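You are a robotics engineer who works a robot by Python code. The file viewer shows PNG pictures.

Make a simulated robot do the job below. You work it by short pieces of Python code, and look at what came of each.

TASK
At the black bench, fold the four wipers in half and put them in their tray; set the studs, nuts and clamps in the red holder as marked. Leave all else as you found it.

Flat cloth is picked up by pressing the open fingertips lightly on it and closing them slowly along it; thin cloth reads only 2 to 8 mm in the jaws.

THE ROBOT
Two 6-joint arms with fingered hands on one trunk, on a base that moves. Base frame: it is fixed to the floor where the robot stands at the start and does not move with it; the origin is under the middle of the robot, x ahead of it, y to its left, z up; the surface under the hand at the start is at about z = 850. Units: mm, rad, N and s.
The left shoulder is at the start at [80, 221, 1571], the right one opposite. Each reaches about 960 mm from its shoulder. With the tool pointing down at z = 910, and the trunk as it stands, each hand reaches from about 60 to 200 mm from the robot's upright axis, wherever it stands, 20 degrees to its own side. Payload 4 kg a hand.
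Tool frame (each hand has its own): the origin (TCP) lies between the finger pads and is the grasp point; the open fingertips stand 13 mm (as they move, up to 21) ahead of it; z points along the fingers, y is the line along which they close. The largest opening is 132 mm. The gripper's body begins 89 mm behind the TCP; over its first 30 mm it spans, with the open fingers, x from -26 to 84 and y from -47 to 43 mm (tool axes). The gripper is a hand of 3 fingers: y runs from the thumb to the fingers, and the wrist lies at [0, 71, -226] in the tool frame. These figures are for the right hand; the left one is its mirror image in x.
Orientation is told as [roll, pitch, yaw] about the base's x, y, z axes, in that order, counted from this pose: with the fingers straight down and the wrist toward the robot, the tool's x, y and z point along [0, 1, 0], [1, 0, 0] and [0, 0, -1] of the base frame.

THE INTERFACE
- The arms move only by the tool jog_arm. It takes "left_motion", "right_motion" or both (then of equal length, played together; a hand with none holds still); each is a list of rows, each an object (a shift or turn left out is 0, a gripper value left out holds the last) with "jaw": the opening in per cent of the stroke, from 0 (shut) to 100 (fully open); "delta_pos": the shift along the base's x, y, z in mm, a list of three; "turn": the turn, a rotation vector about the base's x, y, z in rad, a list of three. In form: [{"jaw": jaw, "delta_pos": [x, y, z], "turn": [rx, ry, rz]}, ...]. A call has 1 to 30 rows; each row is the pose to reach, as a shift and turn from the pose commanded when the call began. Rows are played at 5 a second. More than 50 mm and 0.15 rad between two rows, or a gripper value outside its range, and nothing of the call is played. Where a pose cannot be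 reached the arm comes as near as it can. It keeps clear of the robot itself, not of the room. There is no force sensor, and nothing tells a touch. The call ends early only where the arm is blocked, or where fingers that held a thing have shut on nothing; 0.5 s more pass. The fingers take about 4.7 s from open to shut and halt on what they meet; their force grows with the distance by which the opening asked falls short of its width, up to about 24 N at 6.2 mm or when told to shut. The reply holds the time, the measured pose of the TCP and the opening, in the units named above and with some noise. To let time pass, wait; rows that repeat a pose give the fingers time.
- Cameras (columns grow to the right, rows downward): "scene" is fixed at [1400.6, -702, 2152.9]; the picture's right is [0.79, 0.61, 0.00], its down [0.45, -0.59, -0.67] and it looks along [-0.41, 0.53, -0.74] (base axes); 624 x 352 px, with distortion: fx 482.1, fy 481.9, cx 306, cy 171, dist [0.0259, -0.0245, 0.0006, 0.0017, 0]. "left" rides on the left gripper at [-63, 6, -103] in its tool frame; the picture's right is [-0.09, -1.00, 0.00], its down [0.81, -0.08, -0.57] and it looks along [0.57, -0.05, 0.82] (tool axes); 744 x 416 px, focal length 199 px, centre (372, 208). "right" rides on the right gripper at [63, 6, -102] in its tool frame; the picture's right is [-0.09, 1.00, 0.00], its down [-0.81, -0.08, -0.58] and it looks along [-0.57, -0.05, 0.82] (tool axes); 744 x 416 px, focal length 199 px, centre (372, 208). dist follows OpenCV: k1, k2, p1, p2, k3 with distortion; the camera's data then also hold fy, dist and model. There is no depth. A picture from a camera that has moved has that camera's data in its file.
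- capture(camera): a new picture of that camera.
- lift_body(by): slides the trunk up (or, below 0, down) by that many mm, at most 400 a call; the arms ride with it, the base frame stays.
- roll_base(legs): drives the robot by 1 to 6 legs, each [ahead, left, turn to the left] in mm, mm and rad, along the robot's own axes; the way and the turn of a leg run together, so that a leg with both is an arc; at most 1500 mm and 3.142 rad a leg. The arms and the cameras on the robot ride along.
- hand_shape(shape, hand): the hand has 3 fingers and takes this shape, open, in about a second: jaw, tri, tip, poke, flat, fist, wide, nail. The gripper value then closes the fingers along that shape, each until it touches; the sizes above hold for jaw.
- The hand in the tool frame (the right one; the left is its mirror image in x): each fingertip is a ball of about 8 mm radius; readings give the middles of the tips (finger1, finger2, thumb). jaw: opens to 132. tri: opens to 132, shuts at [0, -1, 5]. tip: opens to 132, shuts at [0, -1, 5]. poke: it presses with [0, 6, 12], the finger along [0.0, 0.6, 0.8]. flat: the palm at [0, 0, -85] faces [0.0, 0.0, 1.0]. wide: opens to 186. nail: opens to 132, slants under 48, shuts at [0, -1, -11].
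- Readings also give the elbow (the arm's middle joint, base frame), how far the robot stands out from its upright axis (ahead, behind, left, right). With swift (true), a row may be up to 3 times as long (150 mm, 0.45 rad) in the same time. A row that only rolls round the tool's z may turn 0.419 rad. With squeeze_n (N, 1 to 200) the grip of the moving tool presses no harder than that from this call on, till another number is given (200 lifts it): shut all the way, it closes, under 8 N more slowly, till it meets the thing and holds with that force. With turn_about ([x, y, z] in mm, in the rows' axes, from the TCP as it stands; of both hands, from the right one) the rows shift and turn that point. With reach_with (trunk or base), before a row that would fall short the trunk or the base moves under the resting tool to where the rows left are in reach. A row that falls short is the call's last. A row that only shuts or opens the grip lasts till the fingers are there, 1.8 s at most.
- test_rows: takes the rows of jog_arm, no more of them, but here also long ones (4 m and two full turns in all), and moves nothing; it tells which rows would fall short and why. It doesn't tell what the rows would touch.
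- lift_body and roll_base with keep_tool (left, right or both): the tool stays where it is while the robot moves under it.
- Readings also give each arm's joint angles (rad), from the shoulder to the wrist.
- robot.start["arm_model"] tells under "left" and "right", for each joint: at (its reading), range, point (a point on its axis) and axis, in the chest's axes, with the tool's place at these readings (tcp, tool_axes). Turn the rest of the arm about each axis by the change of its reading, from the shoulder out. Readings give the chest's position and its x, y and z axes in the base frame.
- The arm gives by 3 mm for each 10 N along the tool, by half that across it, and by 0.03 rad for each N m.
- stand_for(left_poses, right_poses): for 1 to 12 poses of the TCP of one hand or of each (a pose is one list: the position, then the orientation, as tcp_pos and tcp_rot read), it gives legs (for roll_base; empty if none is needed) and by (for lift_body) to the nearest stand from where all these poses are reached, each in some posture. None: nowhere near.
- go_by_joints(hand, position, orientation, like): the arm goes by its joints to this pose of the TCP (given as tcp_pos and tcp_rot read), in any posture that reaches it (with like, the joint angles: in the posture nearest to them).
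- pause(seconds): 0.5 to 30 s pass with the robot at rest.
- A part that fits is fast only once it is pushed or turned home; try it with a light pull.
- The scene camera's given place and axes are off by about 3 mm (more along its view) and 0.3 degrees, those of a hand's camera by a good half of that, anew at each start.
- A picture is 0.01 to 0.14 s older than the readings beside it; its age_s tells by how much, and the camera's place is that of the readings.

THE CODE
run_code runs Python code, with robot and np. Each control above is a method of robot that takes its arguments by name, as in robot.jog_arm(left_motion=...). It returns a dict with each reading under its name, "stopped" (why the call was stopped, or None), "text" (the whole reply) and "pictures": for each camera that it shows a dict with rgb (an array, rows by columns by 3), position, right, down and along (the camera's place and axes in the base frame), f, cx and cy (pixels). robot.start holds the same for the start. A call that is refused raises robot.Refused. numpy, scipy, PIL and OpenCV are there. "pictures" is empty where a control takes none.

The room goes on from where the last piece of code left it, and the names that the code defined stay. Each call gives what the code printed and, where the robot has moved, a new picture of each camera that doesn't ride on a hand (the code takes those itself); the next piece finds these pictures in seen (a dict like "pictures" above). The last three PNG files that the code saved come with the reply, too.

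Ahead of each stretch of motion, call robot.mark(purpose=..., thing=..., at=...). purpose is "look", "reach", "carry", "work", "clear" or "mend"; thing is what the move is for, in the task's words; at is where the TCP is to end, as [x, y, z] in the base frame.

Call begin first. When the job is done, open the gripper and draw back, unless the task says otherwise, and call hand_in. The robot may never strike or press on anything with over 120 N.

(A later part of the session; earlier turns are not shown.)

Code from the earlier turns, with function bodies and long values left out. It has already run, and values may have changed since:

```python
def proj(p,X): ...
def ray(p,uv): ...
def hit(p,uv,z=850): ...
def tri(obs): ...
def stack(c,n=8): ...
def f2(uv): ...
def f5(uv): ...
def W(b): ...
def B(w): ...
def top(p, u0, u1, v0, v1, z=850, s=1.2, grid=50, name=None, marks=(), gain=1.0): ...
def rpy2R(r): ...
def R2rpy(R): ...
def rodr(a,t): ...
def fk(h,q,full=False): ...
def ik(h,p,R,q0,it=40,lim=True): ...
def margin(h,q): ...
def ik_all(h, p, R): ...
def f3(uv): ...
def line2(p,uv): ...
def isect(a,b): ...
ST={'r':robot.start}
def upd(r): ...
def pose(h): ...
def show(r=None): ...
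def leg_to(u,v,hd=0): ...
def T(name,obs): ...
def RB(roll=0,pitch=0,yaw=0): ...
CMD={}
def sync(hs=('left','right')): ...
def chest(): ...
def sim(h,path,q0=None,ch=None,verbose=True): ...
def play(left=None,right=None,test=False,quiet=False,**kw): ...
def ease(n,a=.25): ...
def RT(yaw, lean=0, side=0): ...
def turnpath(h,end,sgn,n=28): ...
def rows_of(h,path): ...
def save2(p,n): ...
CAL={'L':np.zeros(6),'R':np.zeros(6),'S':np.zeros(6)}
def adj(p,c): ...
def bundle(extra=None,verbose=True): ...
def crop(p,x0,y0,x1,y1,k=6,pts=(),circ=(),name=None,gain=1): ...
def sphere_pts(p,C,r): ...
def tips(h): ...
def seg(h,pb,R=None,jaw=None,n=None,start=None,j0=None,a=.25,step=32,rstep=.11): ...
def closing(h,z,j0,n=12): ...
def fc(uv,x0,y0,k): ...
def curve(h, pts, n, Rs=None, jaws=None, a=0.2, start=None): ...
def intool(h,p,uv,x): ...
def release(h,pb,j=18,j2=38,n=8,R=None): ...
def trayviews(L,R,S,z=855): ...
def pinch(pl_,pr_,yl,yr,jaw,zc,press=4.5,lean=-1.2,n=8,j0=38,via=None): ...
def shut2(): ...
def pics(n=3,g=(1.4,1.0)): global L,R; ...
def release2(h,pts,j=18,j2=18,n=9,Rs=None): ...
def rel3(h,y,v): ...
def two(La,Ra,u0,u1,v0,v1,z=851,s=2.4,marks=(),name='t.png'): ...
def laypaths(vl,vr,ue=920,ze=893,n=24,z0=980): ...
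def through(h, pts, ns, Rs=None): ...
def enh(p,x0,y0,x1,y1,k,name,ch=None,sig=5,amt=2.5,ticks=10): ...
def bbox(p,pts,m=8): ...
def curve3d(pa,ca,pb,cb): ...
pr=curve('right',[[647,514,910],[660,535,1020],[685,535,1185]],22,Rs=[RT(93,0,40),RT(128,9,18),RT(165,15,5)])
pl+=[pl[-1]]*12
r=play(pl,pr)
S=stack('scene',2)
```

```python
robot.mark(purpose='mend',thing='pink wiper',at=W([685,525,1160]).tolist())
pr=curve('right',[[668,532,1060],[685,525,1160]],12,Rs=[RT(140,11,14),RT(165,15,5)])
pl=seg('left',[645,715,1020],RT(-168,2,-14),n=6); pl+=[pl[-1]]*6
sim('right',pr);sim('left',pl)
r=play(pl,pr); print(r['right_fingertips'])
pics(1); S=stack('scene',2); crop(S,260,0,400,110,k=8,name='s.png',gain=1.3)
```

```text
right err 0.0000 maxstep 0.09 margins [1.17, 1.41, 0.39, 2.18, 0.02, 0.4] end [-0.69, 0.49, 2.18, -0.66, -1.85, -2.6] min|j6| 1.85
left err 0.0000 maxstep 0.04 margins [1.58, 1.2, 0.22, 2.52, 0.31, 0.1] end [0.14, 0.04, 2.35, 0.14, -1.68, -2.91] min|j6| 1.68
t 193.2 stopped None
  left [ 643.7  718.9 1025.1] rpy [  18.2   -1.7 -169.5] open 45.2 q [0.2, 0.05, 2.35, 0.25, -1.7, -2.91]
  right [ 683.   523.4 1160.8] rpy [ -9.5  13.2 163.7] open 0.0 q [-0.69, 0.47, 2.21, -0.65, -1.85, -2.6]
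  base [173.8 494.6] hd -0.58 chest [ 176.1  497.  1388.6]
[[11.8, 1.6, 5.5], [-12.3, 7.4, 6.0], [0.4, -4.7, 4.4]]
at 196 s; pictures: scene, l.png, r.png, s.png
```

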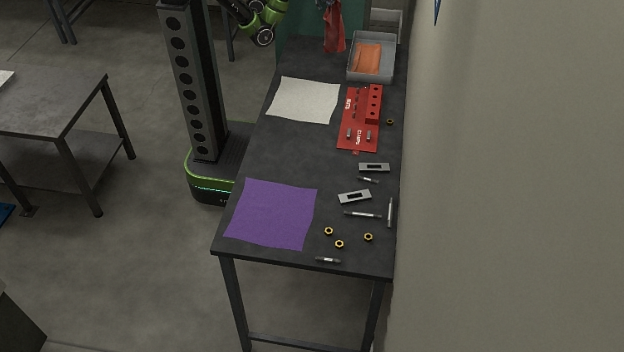

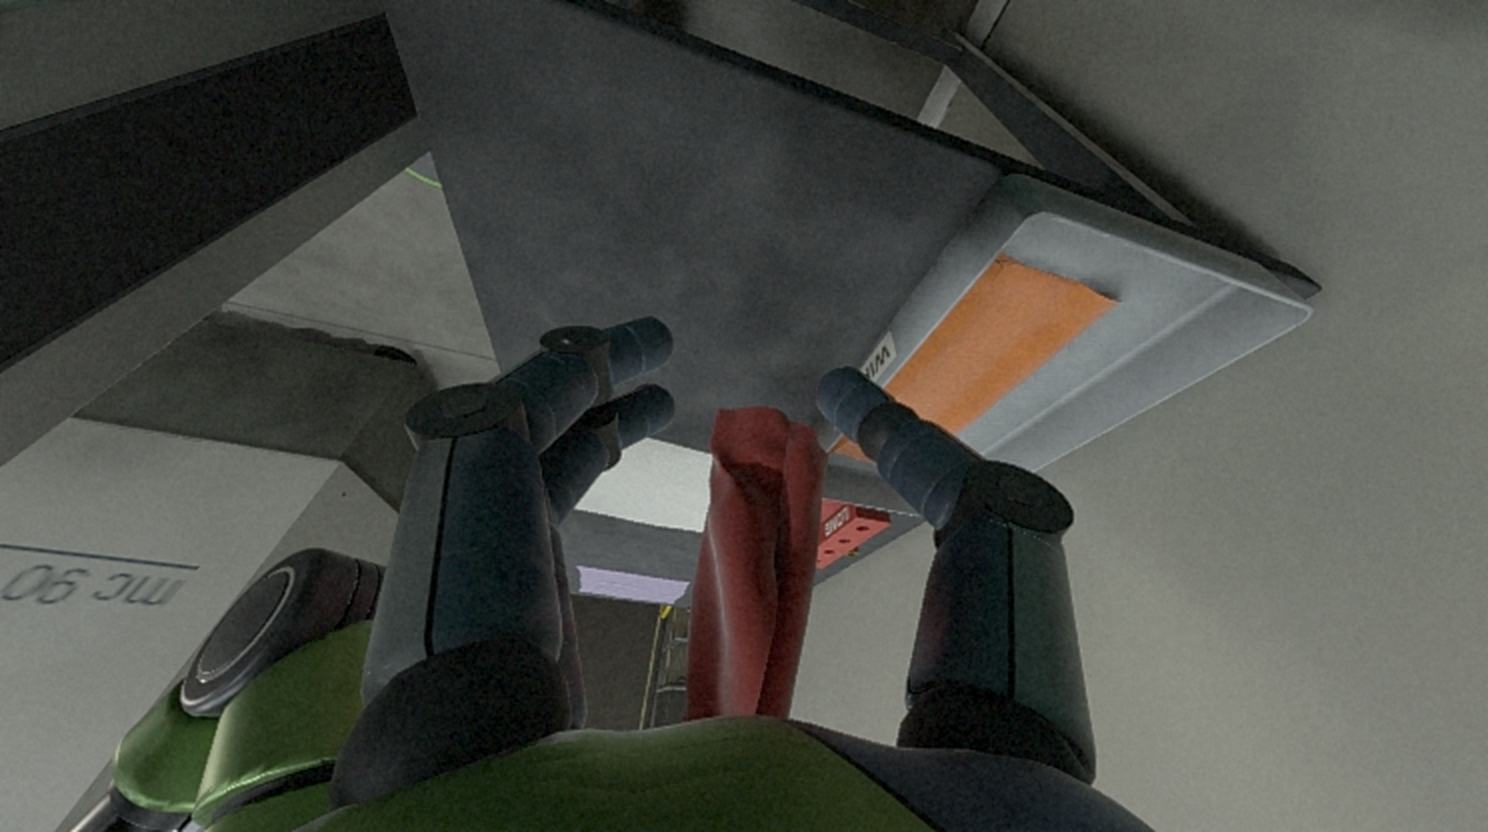

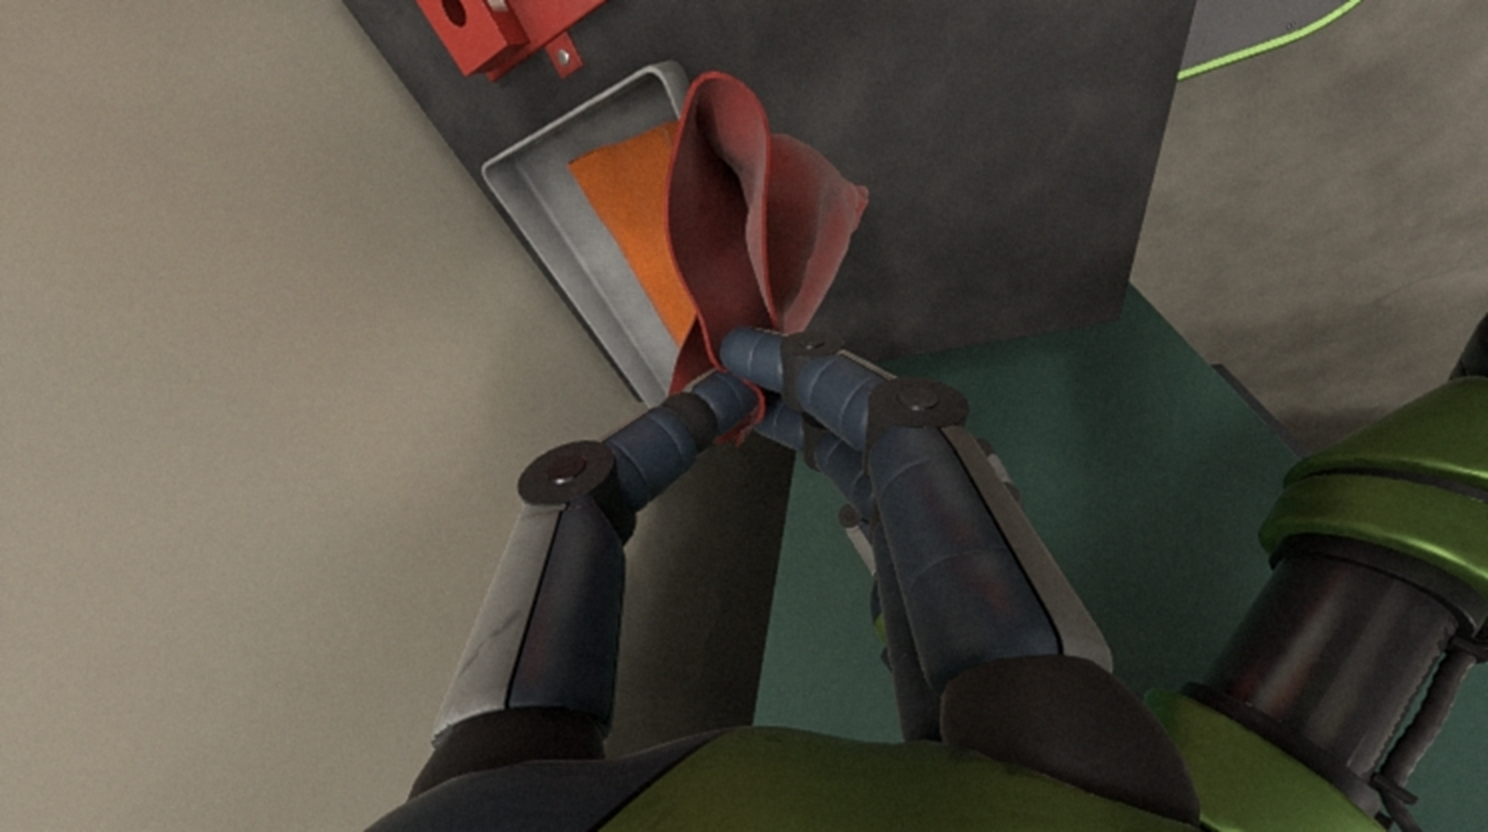

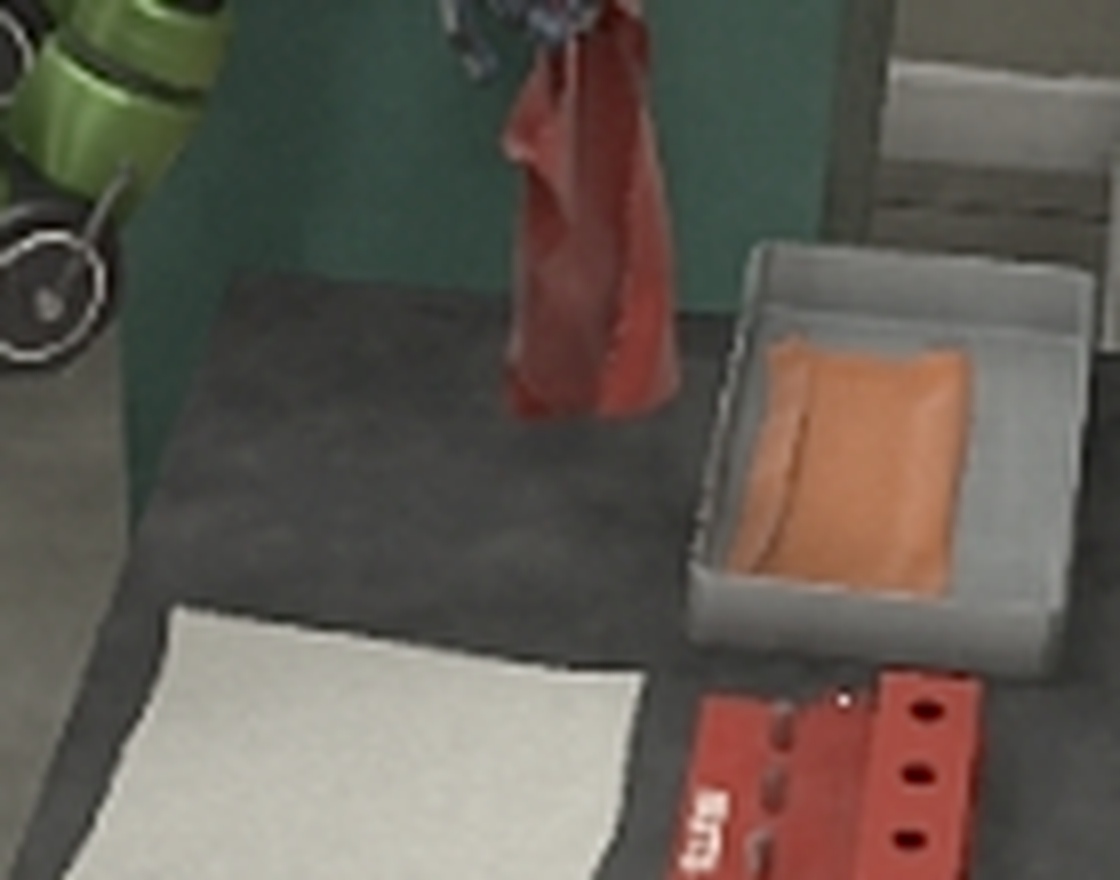

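```python
r=robot.capture(camera='scene'); print(r['text'][:2500]); 
r0=ST['r']
for h in('left','right'):
    p,R_=pose(h); print(h,'elbow',B(r0[h+'_elbow']) if h+'_elbow' in r0 else [k for k in r0 if 'elb' in k],'wrist',B(p+R_@np.array([0,71,-226])))
print(r0['text'])
```

```text
taken
left elbow [ 310.9  726.9 1016. ] wrist [ 567.3  776.6 1241.8]
right elbow [ 410.4  403.1 1072. ] wrist [ 557.4  521.2 1361.6]
time: 193.2
left_tcp_pos: [234.1, 936.1, 1025.1]
left_tcp_rot: [0.318, -0.03, -2.473]
left_opening: 45.2
left_shape: tip
left_fingertips: [[-11.9, 31.3, 4.1], [11.3, 30.6, 5.2], [-0.5, -30.3, 4.0]]
left_joint angles: [0.197, 0.051, 0.0, 2.349, 0.246, -1.7, -2.906]
left_elbow: [-64.0, 788.0, 1016.0]
right_tcp_pos: [360.1, 781.5, 1160.8]
right_tcp_rot: [-0.166, 0.23, -2.941]
right_opening: 0.0
right_shape: jaw
right_fingertips: [[11.8, 1.6, 5.5], [-12.3, 7.4, 6.0], [0.4, -4.7, 4.4]]
right_joint angles: [-0.689, 0.473, 0.0, 2.21, -0.654, -1.852, -2.601]
right_elbow: [175.0, 548.0, 1072.0]
left joints allow a turn about the tool's z of: [0.0, -0.698]
right joints allow a turn about the tool's z of: [0.349, -0.524]
trunk travel left (down, up): [-641.0, 199.0]
robot x, y, heading: [-76.9, 518.6, 0.475]
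stands out: [550.0, 290.0, 350.0, 320.0]
chest position: [-76.0, 521.8, 1388.6]
chest axes: [[0.8882, 0.4594, -0.0021], [-0.4594, 0.8882, -0.0009], [0.0015, 0.0017, 1.0]]
at 199 s; pictures: none, as the robot has not moved
```

```python
sync()
L=stack('left',10);R=stack('right',8);S=stack('scene',8);La,Ra,Sa=adj(L,CAL['L']),adj(R,CAL['R']),adj(S,CAL['S'])
enh(La,330,190,430,365,7,'l.png');enh(Ra,320,25,445,235,6,'r.png');enh(Sa,312,0,355,60,18,'s.png')
```

```text
at 199 s; pictures: l.png, r.png, s.png
```

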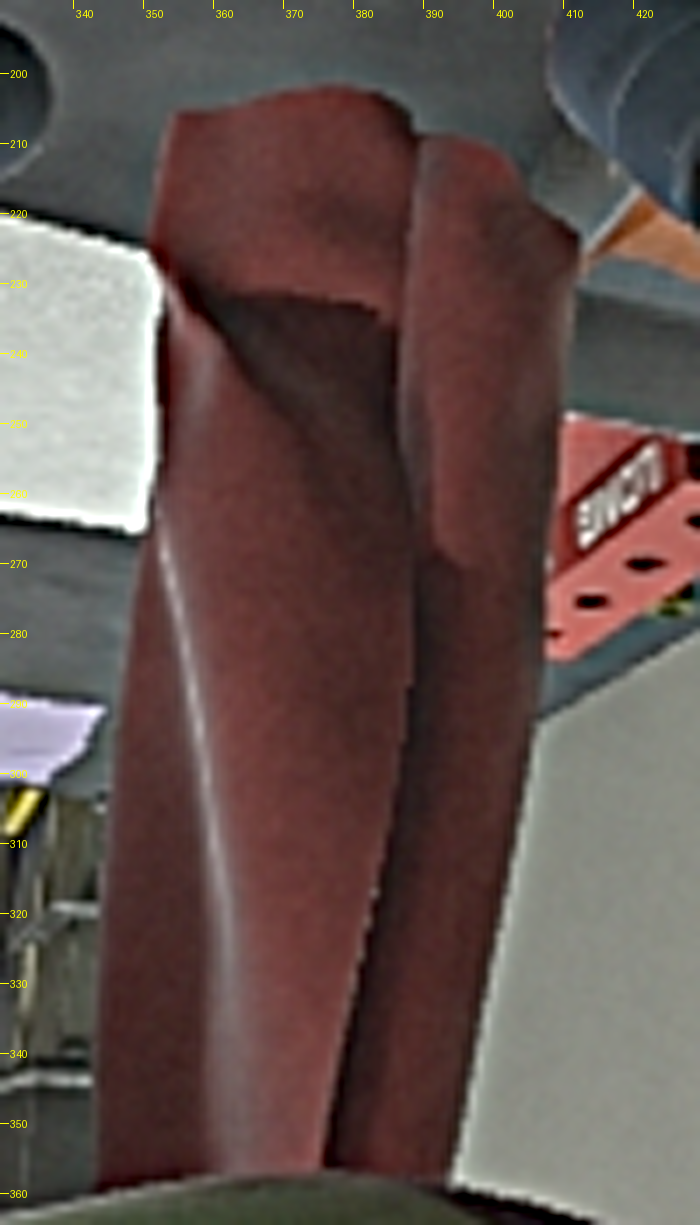

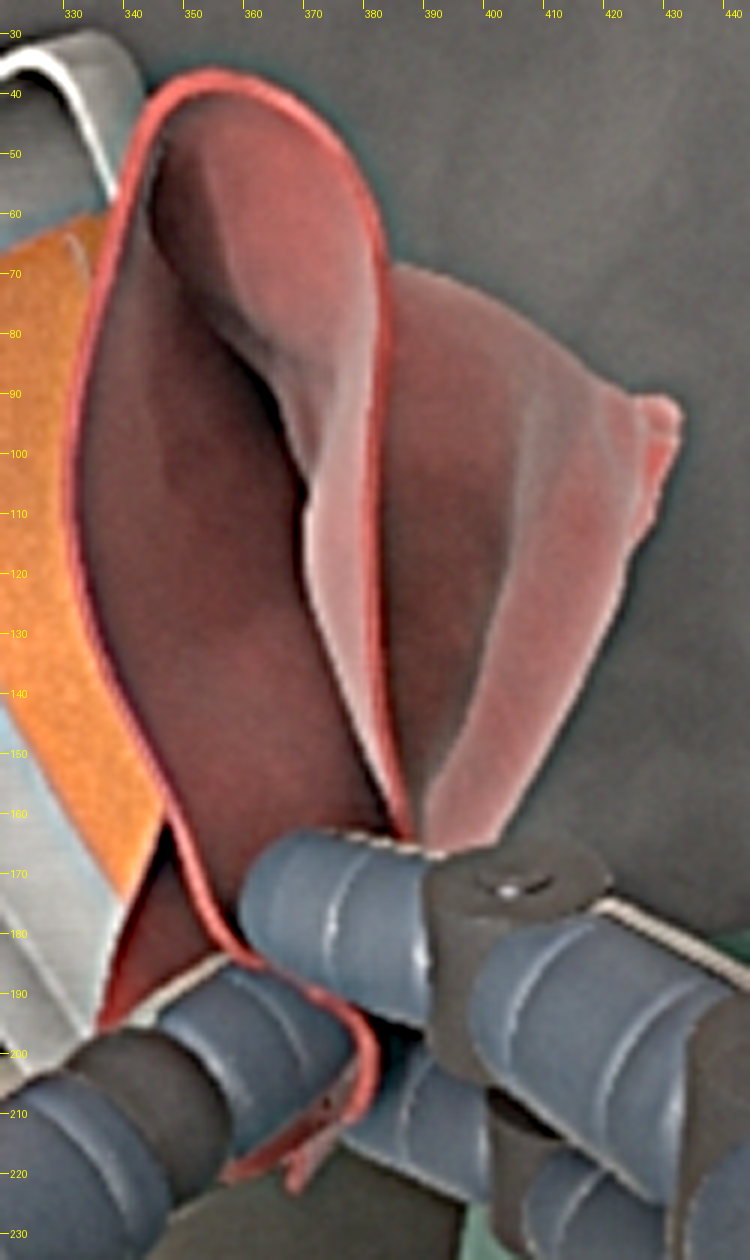

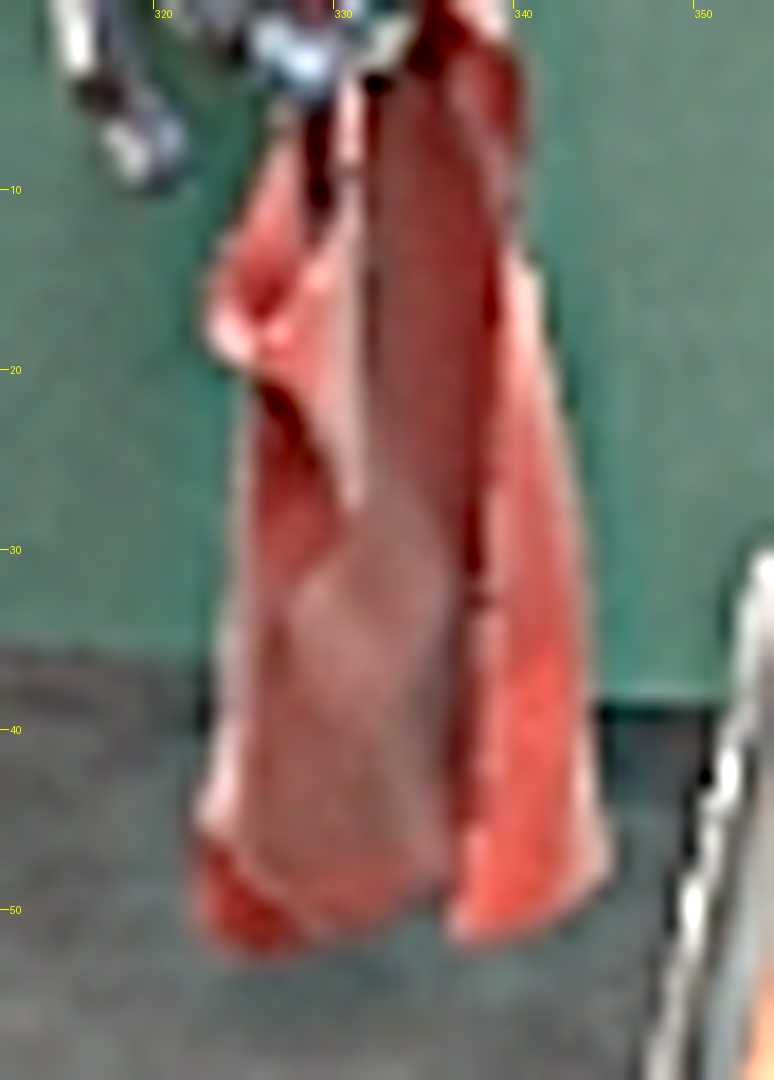

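```python
def wristv(path): 
    w=np.array([B(p+R_@np.array([0,71,-226])) for p,R_,j in path]); print('wrist v max %.0f u max %.0f'%(w[:,1].max(),w[:,0].max())); return w
Lprev=La
robot.mark(purpose='mend',thing='pink wiper',at=W([690,625,1000]).tolist())
pl=seg('left',[690,630,1005],RT(-167,2,-32),n=7)
sim('left',pl);wristv(pl)
r=play(pl)
L=stack('left',10);La=adj(L,CAL['L']); crop(L,0,0,744,416,k=2,name='l.png',gain=1.6); enh(La,300,110,460,365,5,'r.png')
```

```text
left err 0.0000 maxstep 0.04 margins [1.68, 1.21, 0.24, 2.54, 0.32, 0.12] end [0.06, 0.09, 2.16, 0.32, -1.51, -2.66] min|j6| 1.51
wrist v max 774 u max 613
t 200.9 stopped None
  left [ 690.   629.9 1004.7] rpy [  31.6   -5.  -168.3] open 45.2 q [0.06, 0.08, 2.17, 0.31, -1.52, -2.66]
  right [ 682.9  523.2 1160.6] rpy [ -9.6  13.2 163.7] open 0.0 q [-0.69, 0.47, 2.21, -0.65, -1.85, -2.6]
  base [173.8 494.6] hd -0.58 chest [ 176.3  496.8 1388.6]
at 202 s; pictures: scene, l.png, r.png
```

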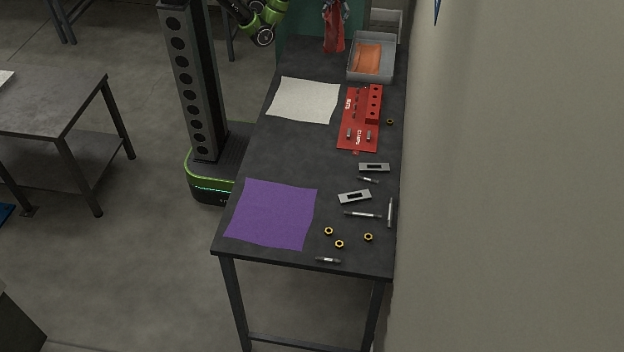

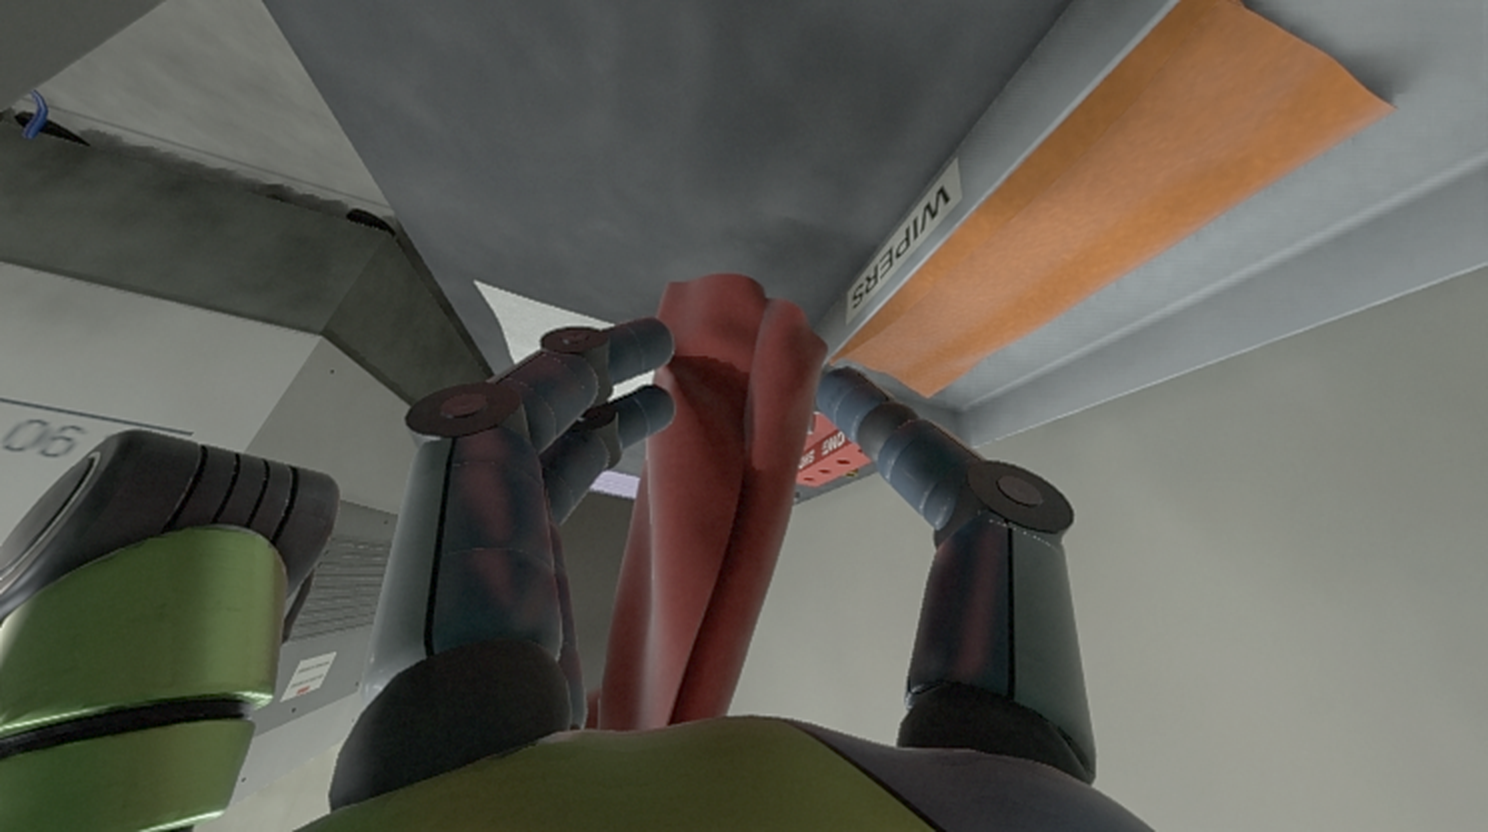

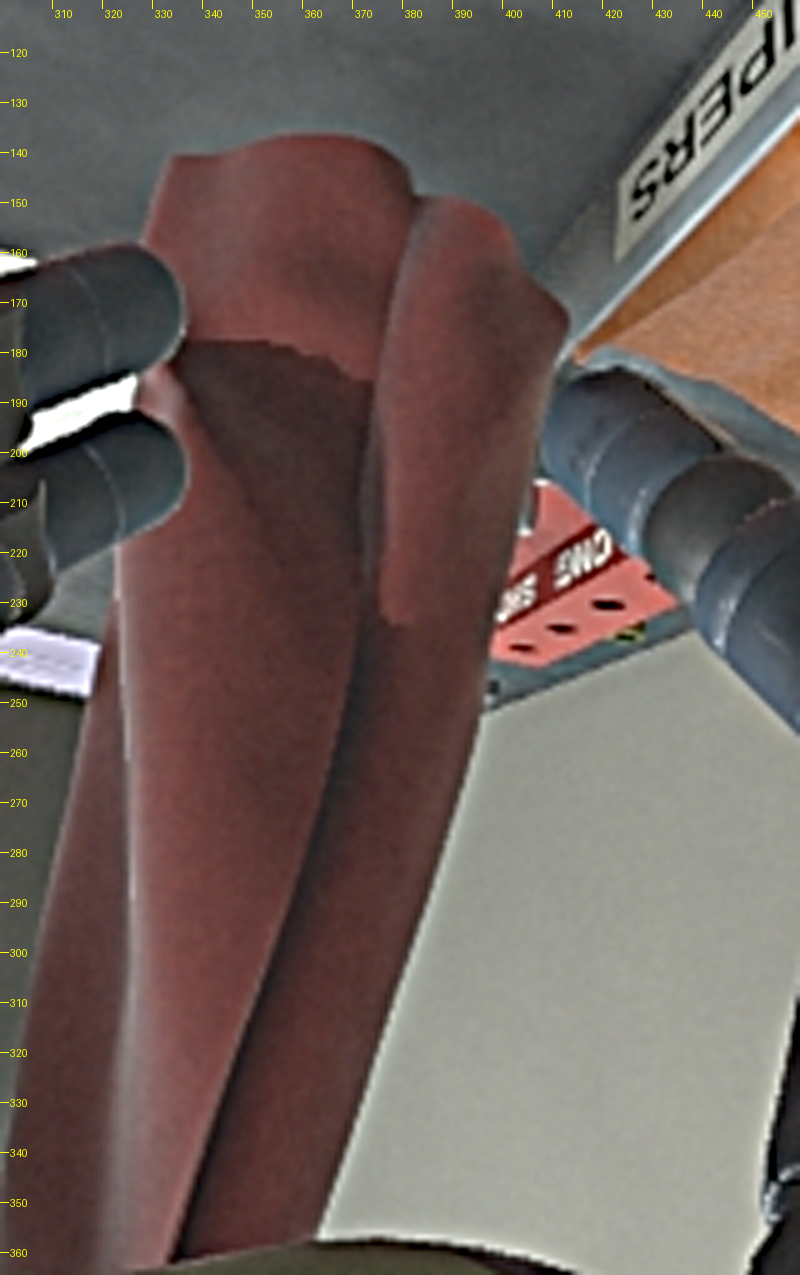

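```python
T('A',[(Lprev,(354.3,205.7)),(La,(333.5,141))])
T('A+S',[(Lprev,(354.3,205.7)),(La,(333.5,141)),(Sa,(324,52))])
T('B',[(Lprev,(412,223.5)),(La,(413.3,174))])
T('B+S',[(Lprev,(412,223.5)),(La,(413.3,174)),(Sa,(345.5,48))])
T('C2',[(Lprev,(392,268.5)),(La,(376,234))])
T('D',[(Lprev,(386,236)),(La,(374,186))])
T('notch',[(Lprev,(389,209)),(La,(382,149))])
T('A+R',[(Lprev,(354.3,205.7)),(La,(333.5,141)),(Ra,(432,92))])
T('E+R',[(Lprev,(351,226)),(Ra,(432,95))])
enh(La,355,140,420,250,11,'r.png',amt=4,sig=3)
enh(La,320,130,390,230,11,'l.png',amt=4,sig=3)
```

```text
A [653.4 547.  903.4] [[-0.1, 0.2], [0.1, -0.2]]
A+S [655.  546.8 902.9] [[0.8, 0.3], [1.5, 0.0], [-0.7, -0.1]]
B [757.3 543.  912.6] [[-0.4, 0.4], [0.6, -0.5]]
B+S [750.1 559.7 924.9] [[0.3, 0.8], [1.1, -0.6], [-0.4, 0.1]]
C2 [ 711.7  568.4 1007.6] [[0.1, 0.1], [-0.1, -0.1]]
D [704.8 561.8 956.6] [[0.1, -0.3], [-0.1, 0.4]]
notch [706.6 567.7 911.3] [[-0.2, 0.3], [0.4, -0.4]]
A+R [653.5 546.6 903.1] [[-0.0, 0.2], [0.2, -0.2], [0.1, -0.0]]
E+R [653.  540.8 938.8] [[-0.4, -0.1], [-0.5, 0.2]]
at 202 s; pictures: r.png, l.png
```

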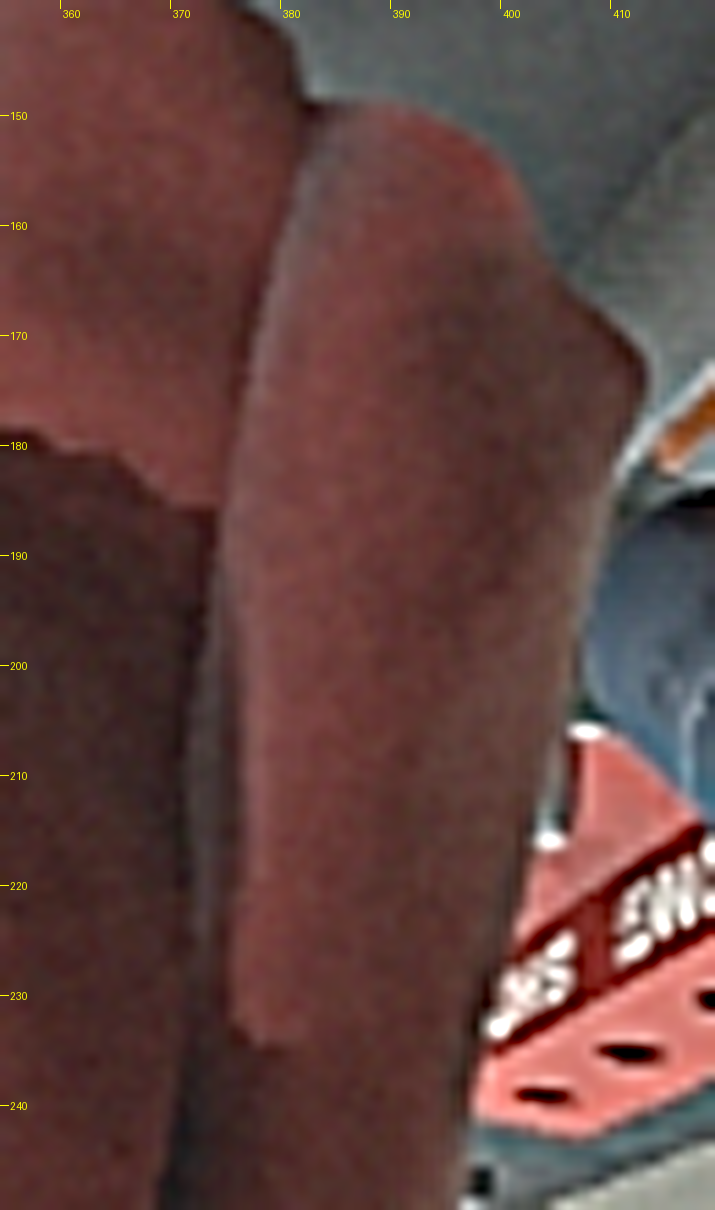

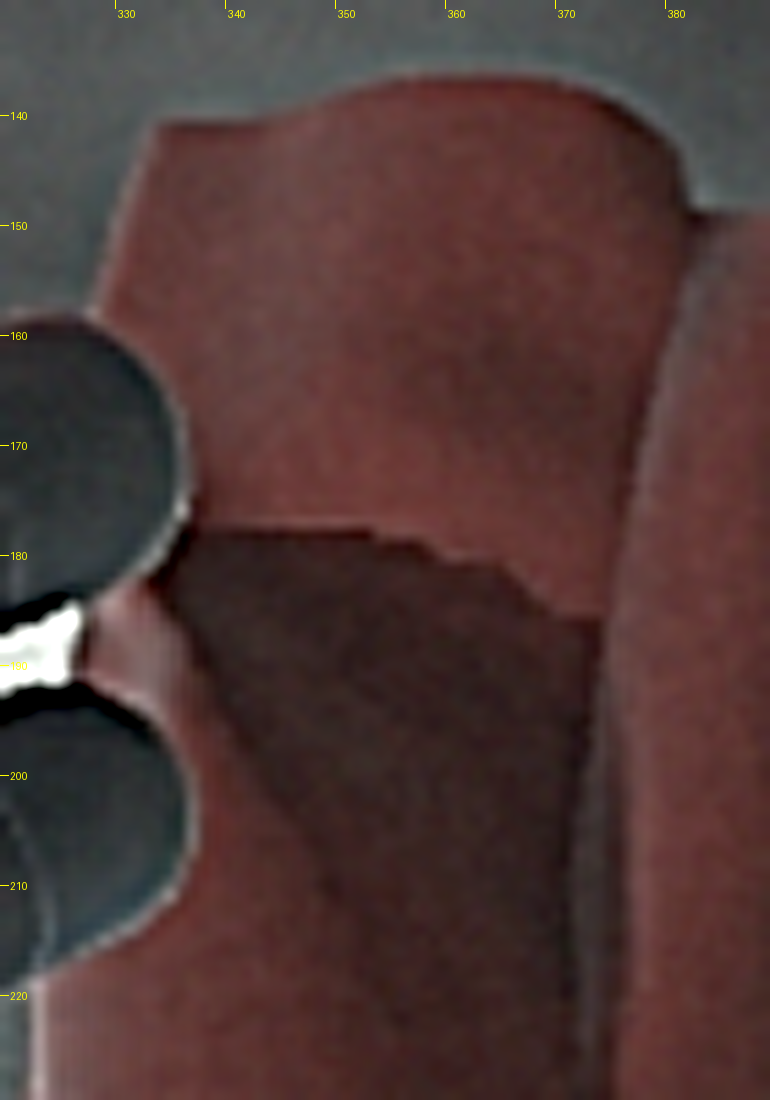

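```python
robot.mark(purpose='mend',thing='pink wiper',at=W([630,450,935]).tolist())
pl=curve('left',[[650,690,980],[585,722,915]],9,Rs=[RT(-167,2,-12),RT(-167,3,-3)])
pr=curve('right',[[660,590,1150],[632,625,1105],[630,585,1020],[630,515,960],[630,450,935]],24,Rs=[RT(168,14,5),RT(172,12,5),RT(175,5,12),RT(178,0,20),RT(180,0,25)])
pr=[CMD['right']+(None,)]*2+pr
pl+=[pl[-1]]*(len(pr)-len(pl))
sim('left',pl);wristv(pl);sim('right',pr)
def armpts(h,q):
    return None
t=play(pl,pr,test=True)
```

```text
left err 0.0000 maxstep 0.10 margins [1.8, 0.86, 0.24, 2.58, 0.45, 0.09] end [0.02, -0.29, 2.32, -0.1, -1.3, -2.91] min|j6| 1.30
wrist v max 736 u max 609
right err 0.0000 maxstep 0.07 margins [0.96, 1.05, 0.37, 2.14, 0.16, 0.29] end [-0.26, -0.1, 2.16, 0.16, -1.27, -2.71] min|j6| 1.27
every row is in reach
left fingertips at the last pose, as now bent (base frame): [[150.0, 900.0, 908.0], [166.0, 882.0, 910.0], [204.0, 931.0, 912.0]]
right fingertips at the last pose, as now bent (base frame): [[350.0, 684.0, 925.0], [334.0, 700.0, 935.0], [350.0, 696.0, 931.0]]
at 202 s; pictures: scene
```

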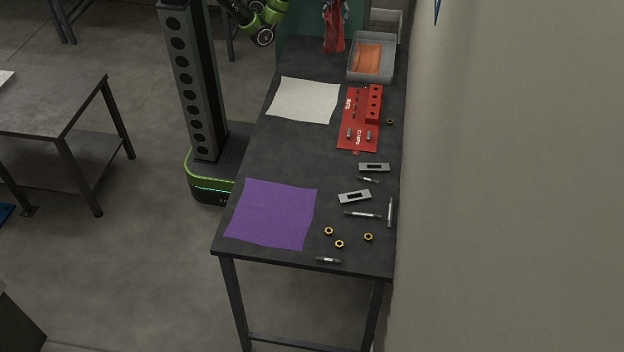

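```python
r=play(pl,pr); print(r['right_fingertips'])
pics(4); S=stack('scene',6); La,Ra,Sa=adj(L,CAL['L']),adj(R,CAL['R']),adj(S,CAL['S']); enh(Sa,280,20,360,90,13,'s.png',amt=1)
```

```text
t 208.6 stopped None
  left [585.  721.1 915. ] rpy [   3.5    2.2 -167. ] open 45.2 q [0.01, -0.3, 2.33, -0.11, -1.3, -2.91]
  right [629.3 450.7 935.1] rpy [ -24.7   -0.2 -179.8] open 0.0 q [-0.27, -0.1, 2.17, 0.15, -1.28, -2.71]
  base [173.8 494.6] hd -0.58 chest [ 174.9  496.2 1388.6]
[[11.8, 1.6, 5.5], [-12.3, 7.4, 6.0], [-0.4, -4.0, 4.0]]
at 209 s; pictures: scene, l.png, r.png, s.png
```

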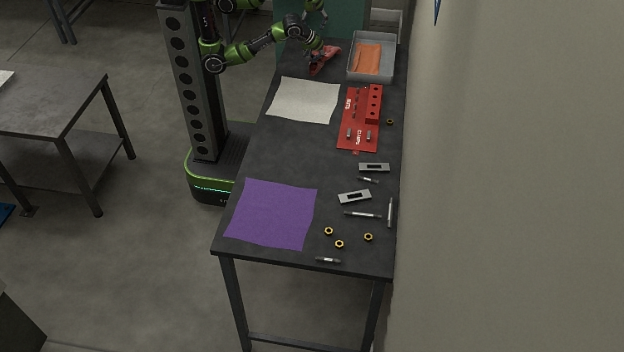

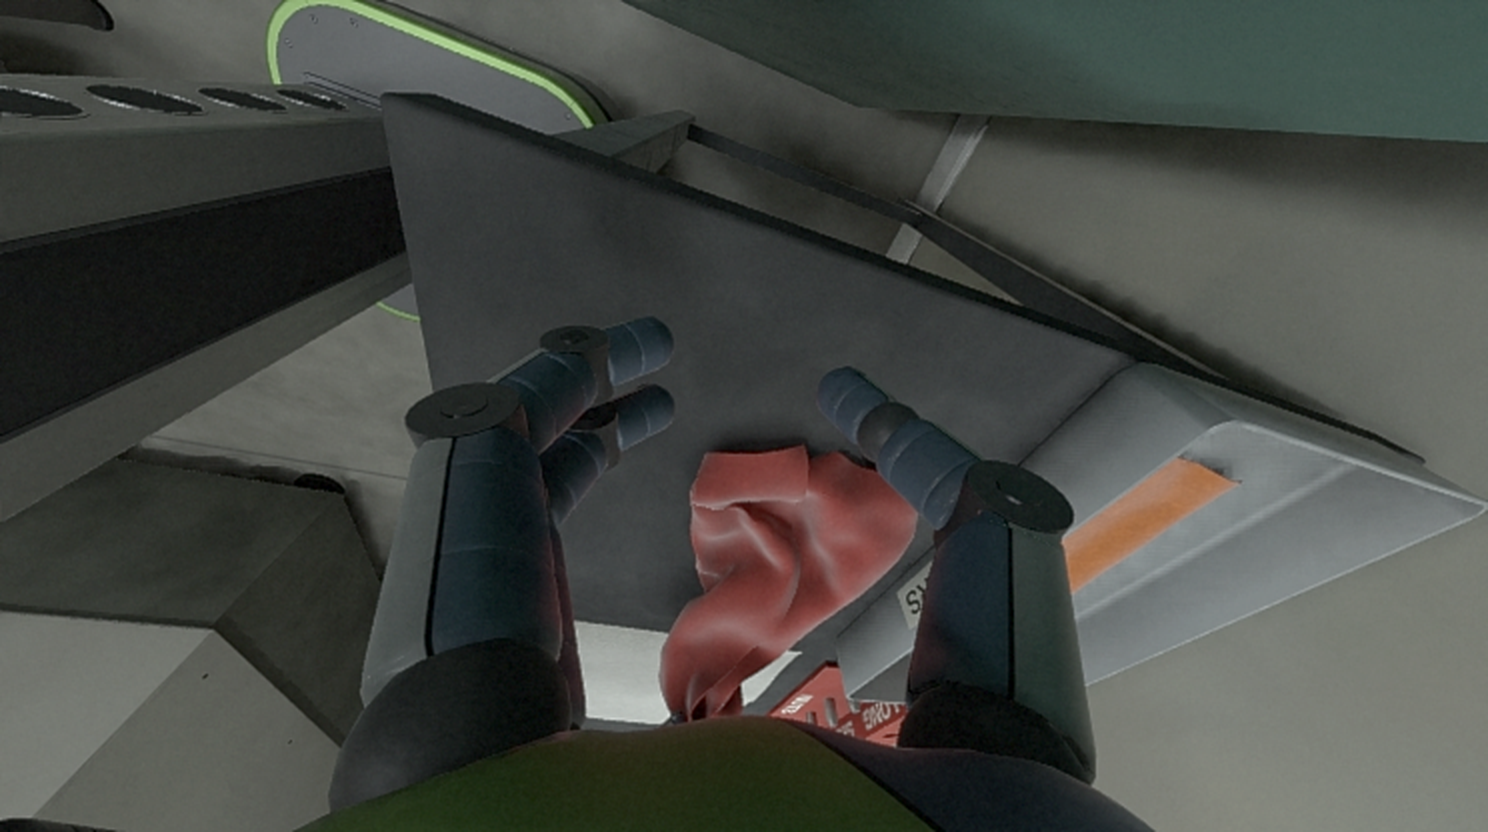

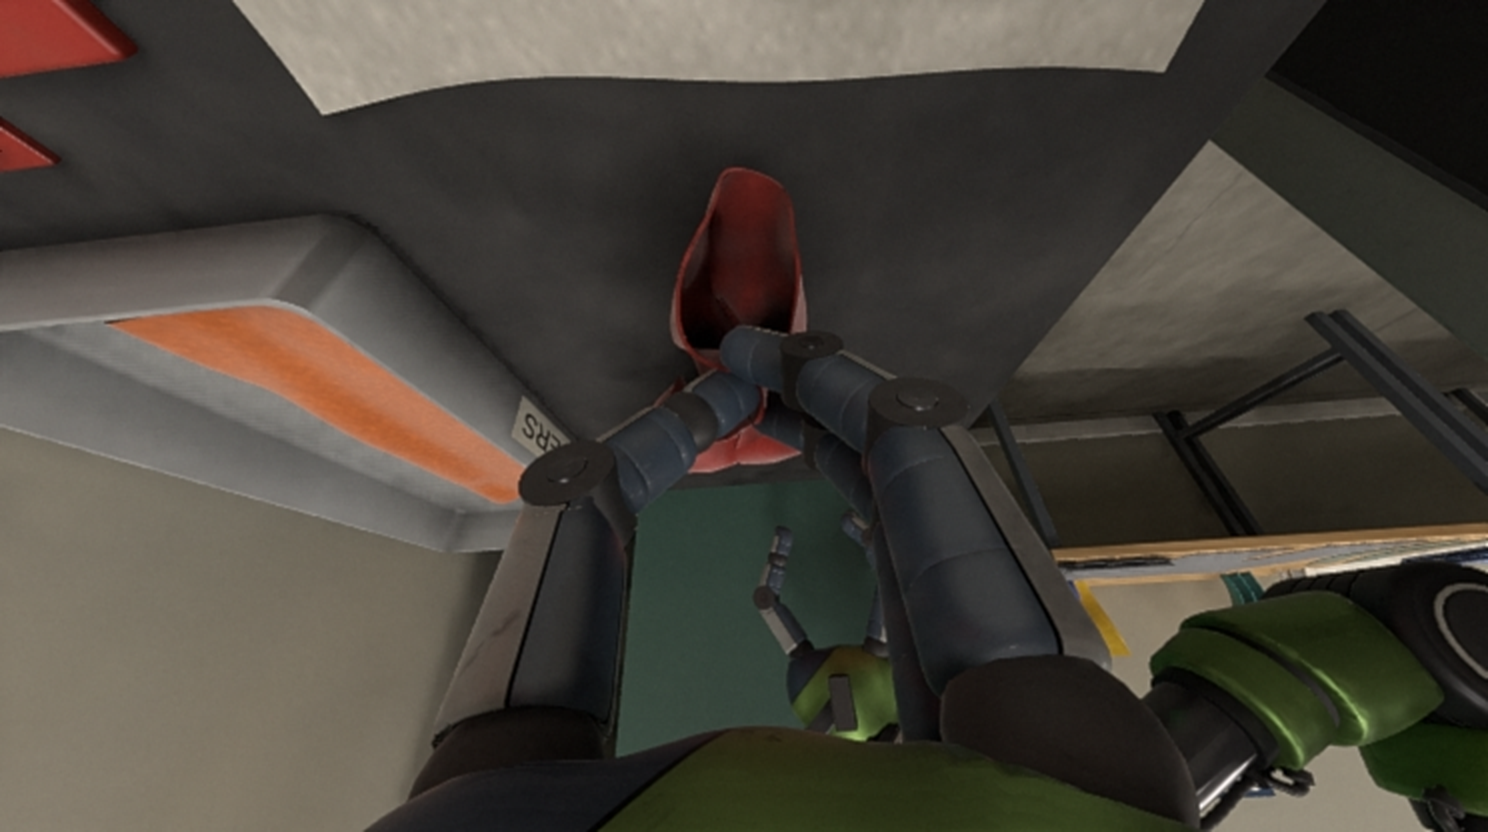

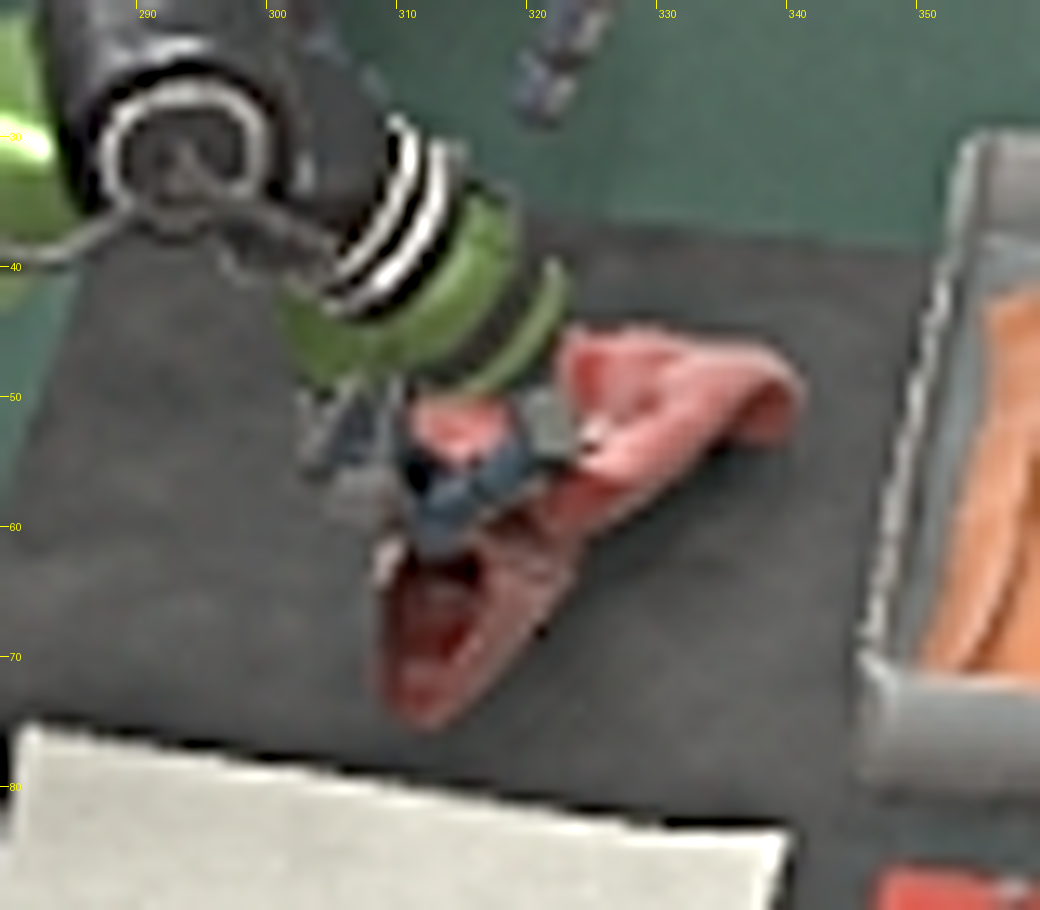

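```python
L=stack('left',12);La=adj(L,CAL['L']); enh(La,320,210,475,365,7,'l.png',amt=2); Lprev=La
```

```text
at 209 s; pictures: l.png
```

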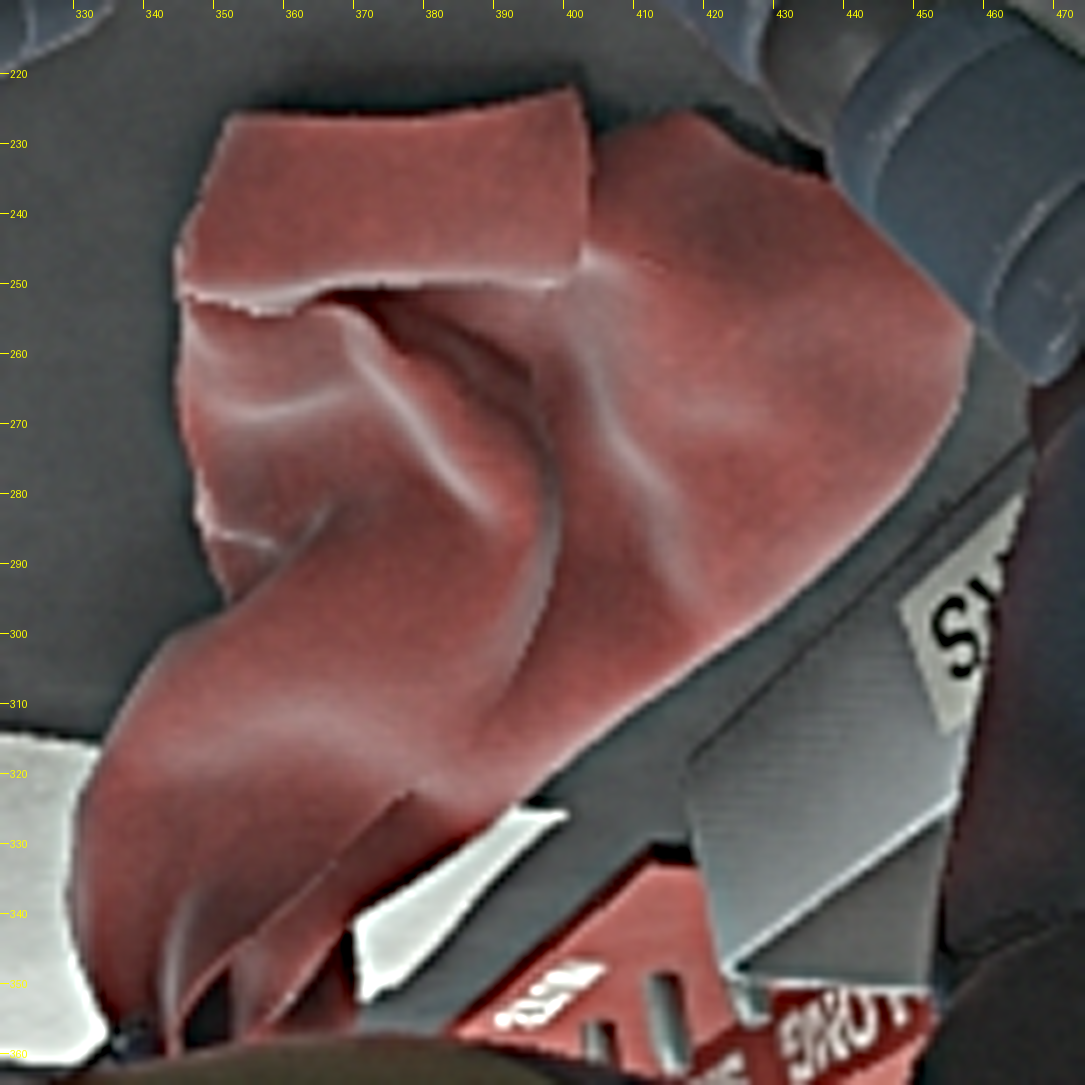

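```python
robot.mark(purpose='mend',thing='pink wiper',at=W([635,450,1030]).tolist())
pr=[(CMD['right'][0],CMD['right'][1],30)]+curve('right',[[630,435,965],[635,450,1035]],9,Rs=[RT(180,0,22),RT(180,2,10)],jaws=[30,30,30])
pl=[CMD['left']+(None,)]+seg('left',[640,660,1030],RT(-170,2,-12),n=9)
sim('left',pl);wristv(pl);sim('right',pr)
r=play(pl,pr)
pics(8); S=stack('scene',8);La,Ra,Sa=adj(L,CAL['L']),adj(R,CAL['R']),adj(S,CAL['S'])
box=[[560,400,850],[750,400,850],[560,690,850],[750,690,850],[640,430,940]]
for p,n,k in((La,'l.png',6),(Ra,'r.png',5),(Sa,'s.png',15)):
    b=bbox(p,box); print(b); enh(p,*b,k,n,amt=1.5)
```

```text
left err 0.0000 maxstep 0.06 margins [1.81, 0.86, 0.19, 2.76, 0.3, 0.09] end [-0.06, 0.06, 2.37, 0.0, -1.71, -2.82] min|j6| 1.30
wrist v max 718 u max 562
right err 0.0001 maxstep 0.06 margins [1.44, 1.05, 0.27, 2.7, 0.32, 0.27] end [-0.43, 0.12, 2.3, -0.15, -1.69, -2.74] min|j6| 1.27
t 211.8 stopped None
  left [ 639.5  659.  1029.8] rpy [  12.1    0.  -169.9] open 45.2 q [-0.07, 0.04, 2.39, -0.01, -1.71, -2.82]
  right [ 634.5  450.7 1035.6] rpy [ -10.    2. -180.] open 40.1 q [-0.43, 0.12, 2.32, -0.16, -1.69, -2.74]
  base [173.8 494.6] hd -0.58 chest [ 175.8  496.3 1388.6]
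(np.int64(295), np.int64(33), np.int64(478), np.int64(262))
(np.int64(261), np.int64(31), np.int64(450), np.int64(233))
(np.int64(288), np.int64(34), np.int64(356), np.int64(92))
at 212 s; pictures: scene, l.png, r.png, s.png
```

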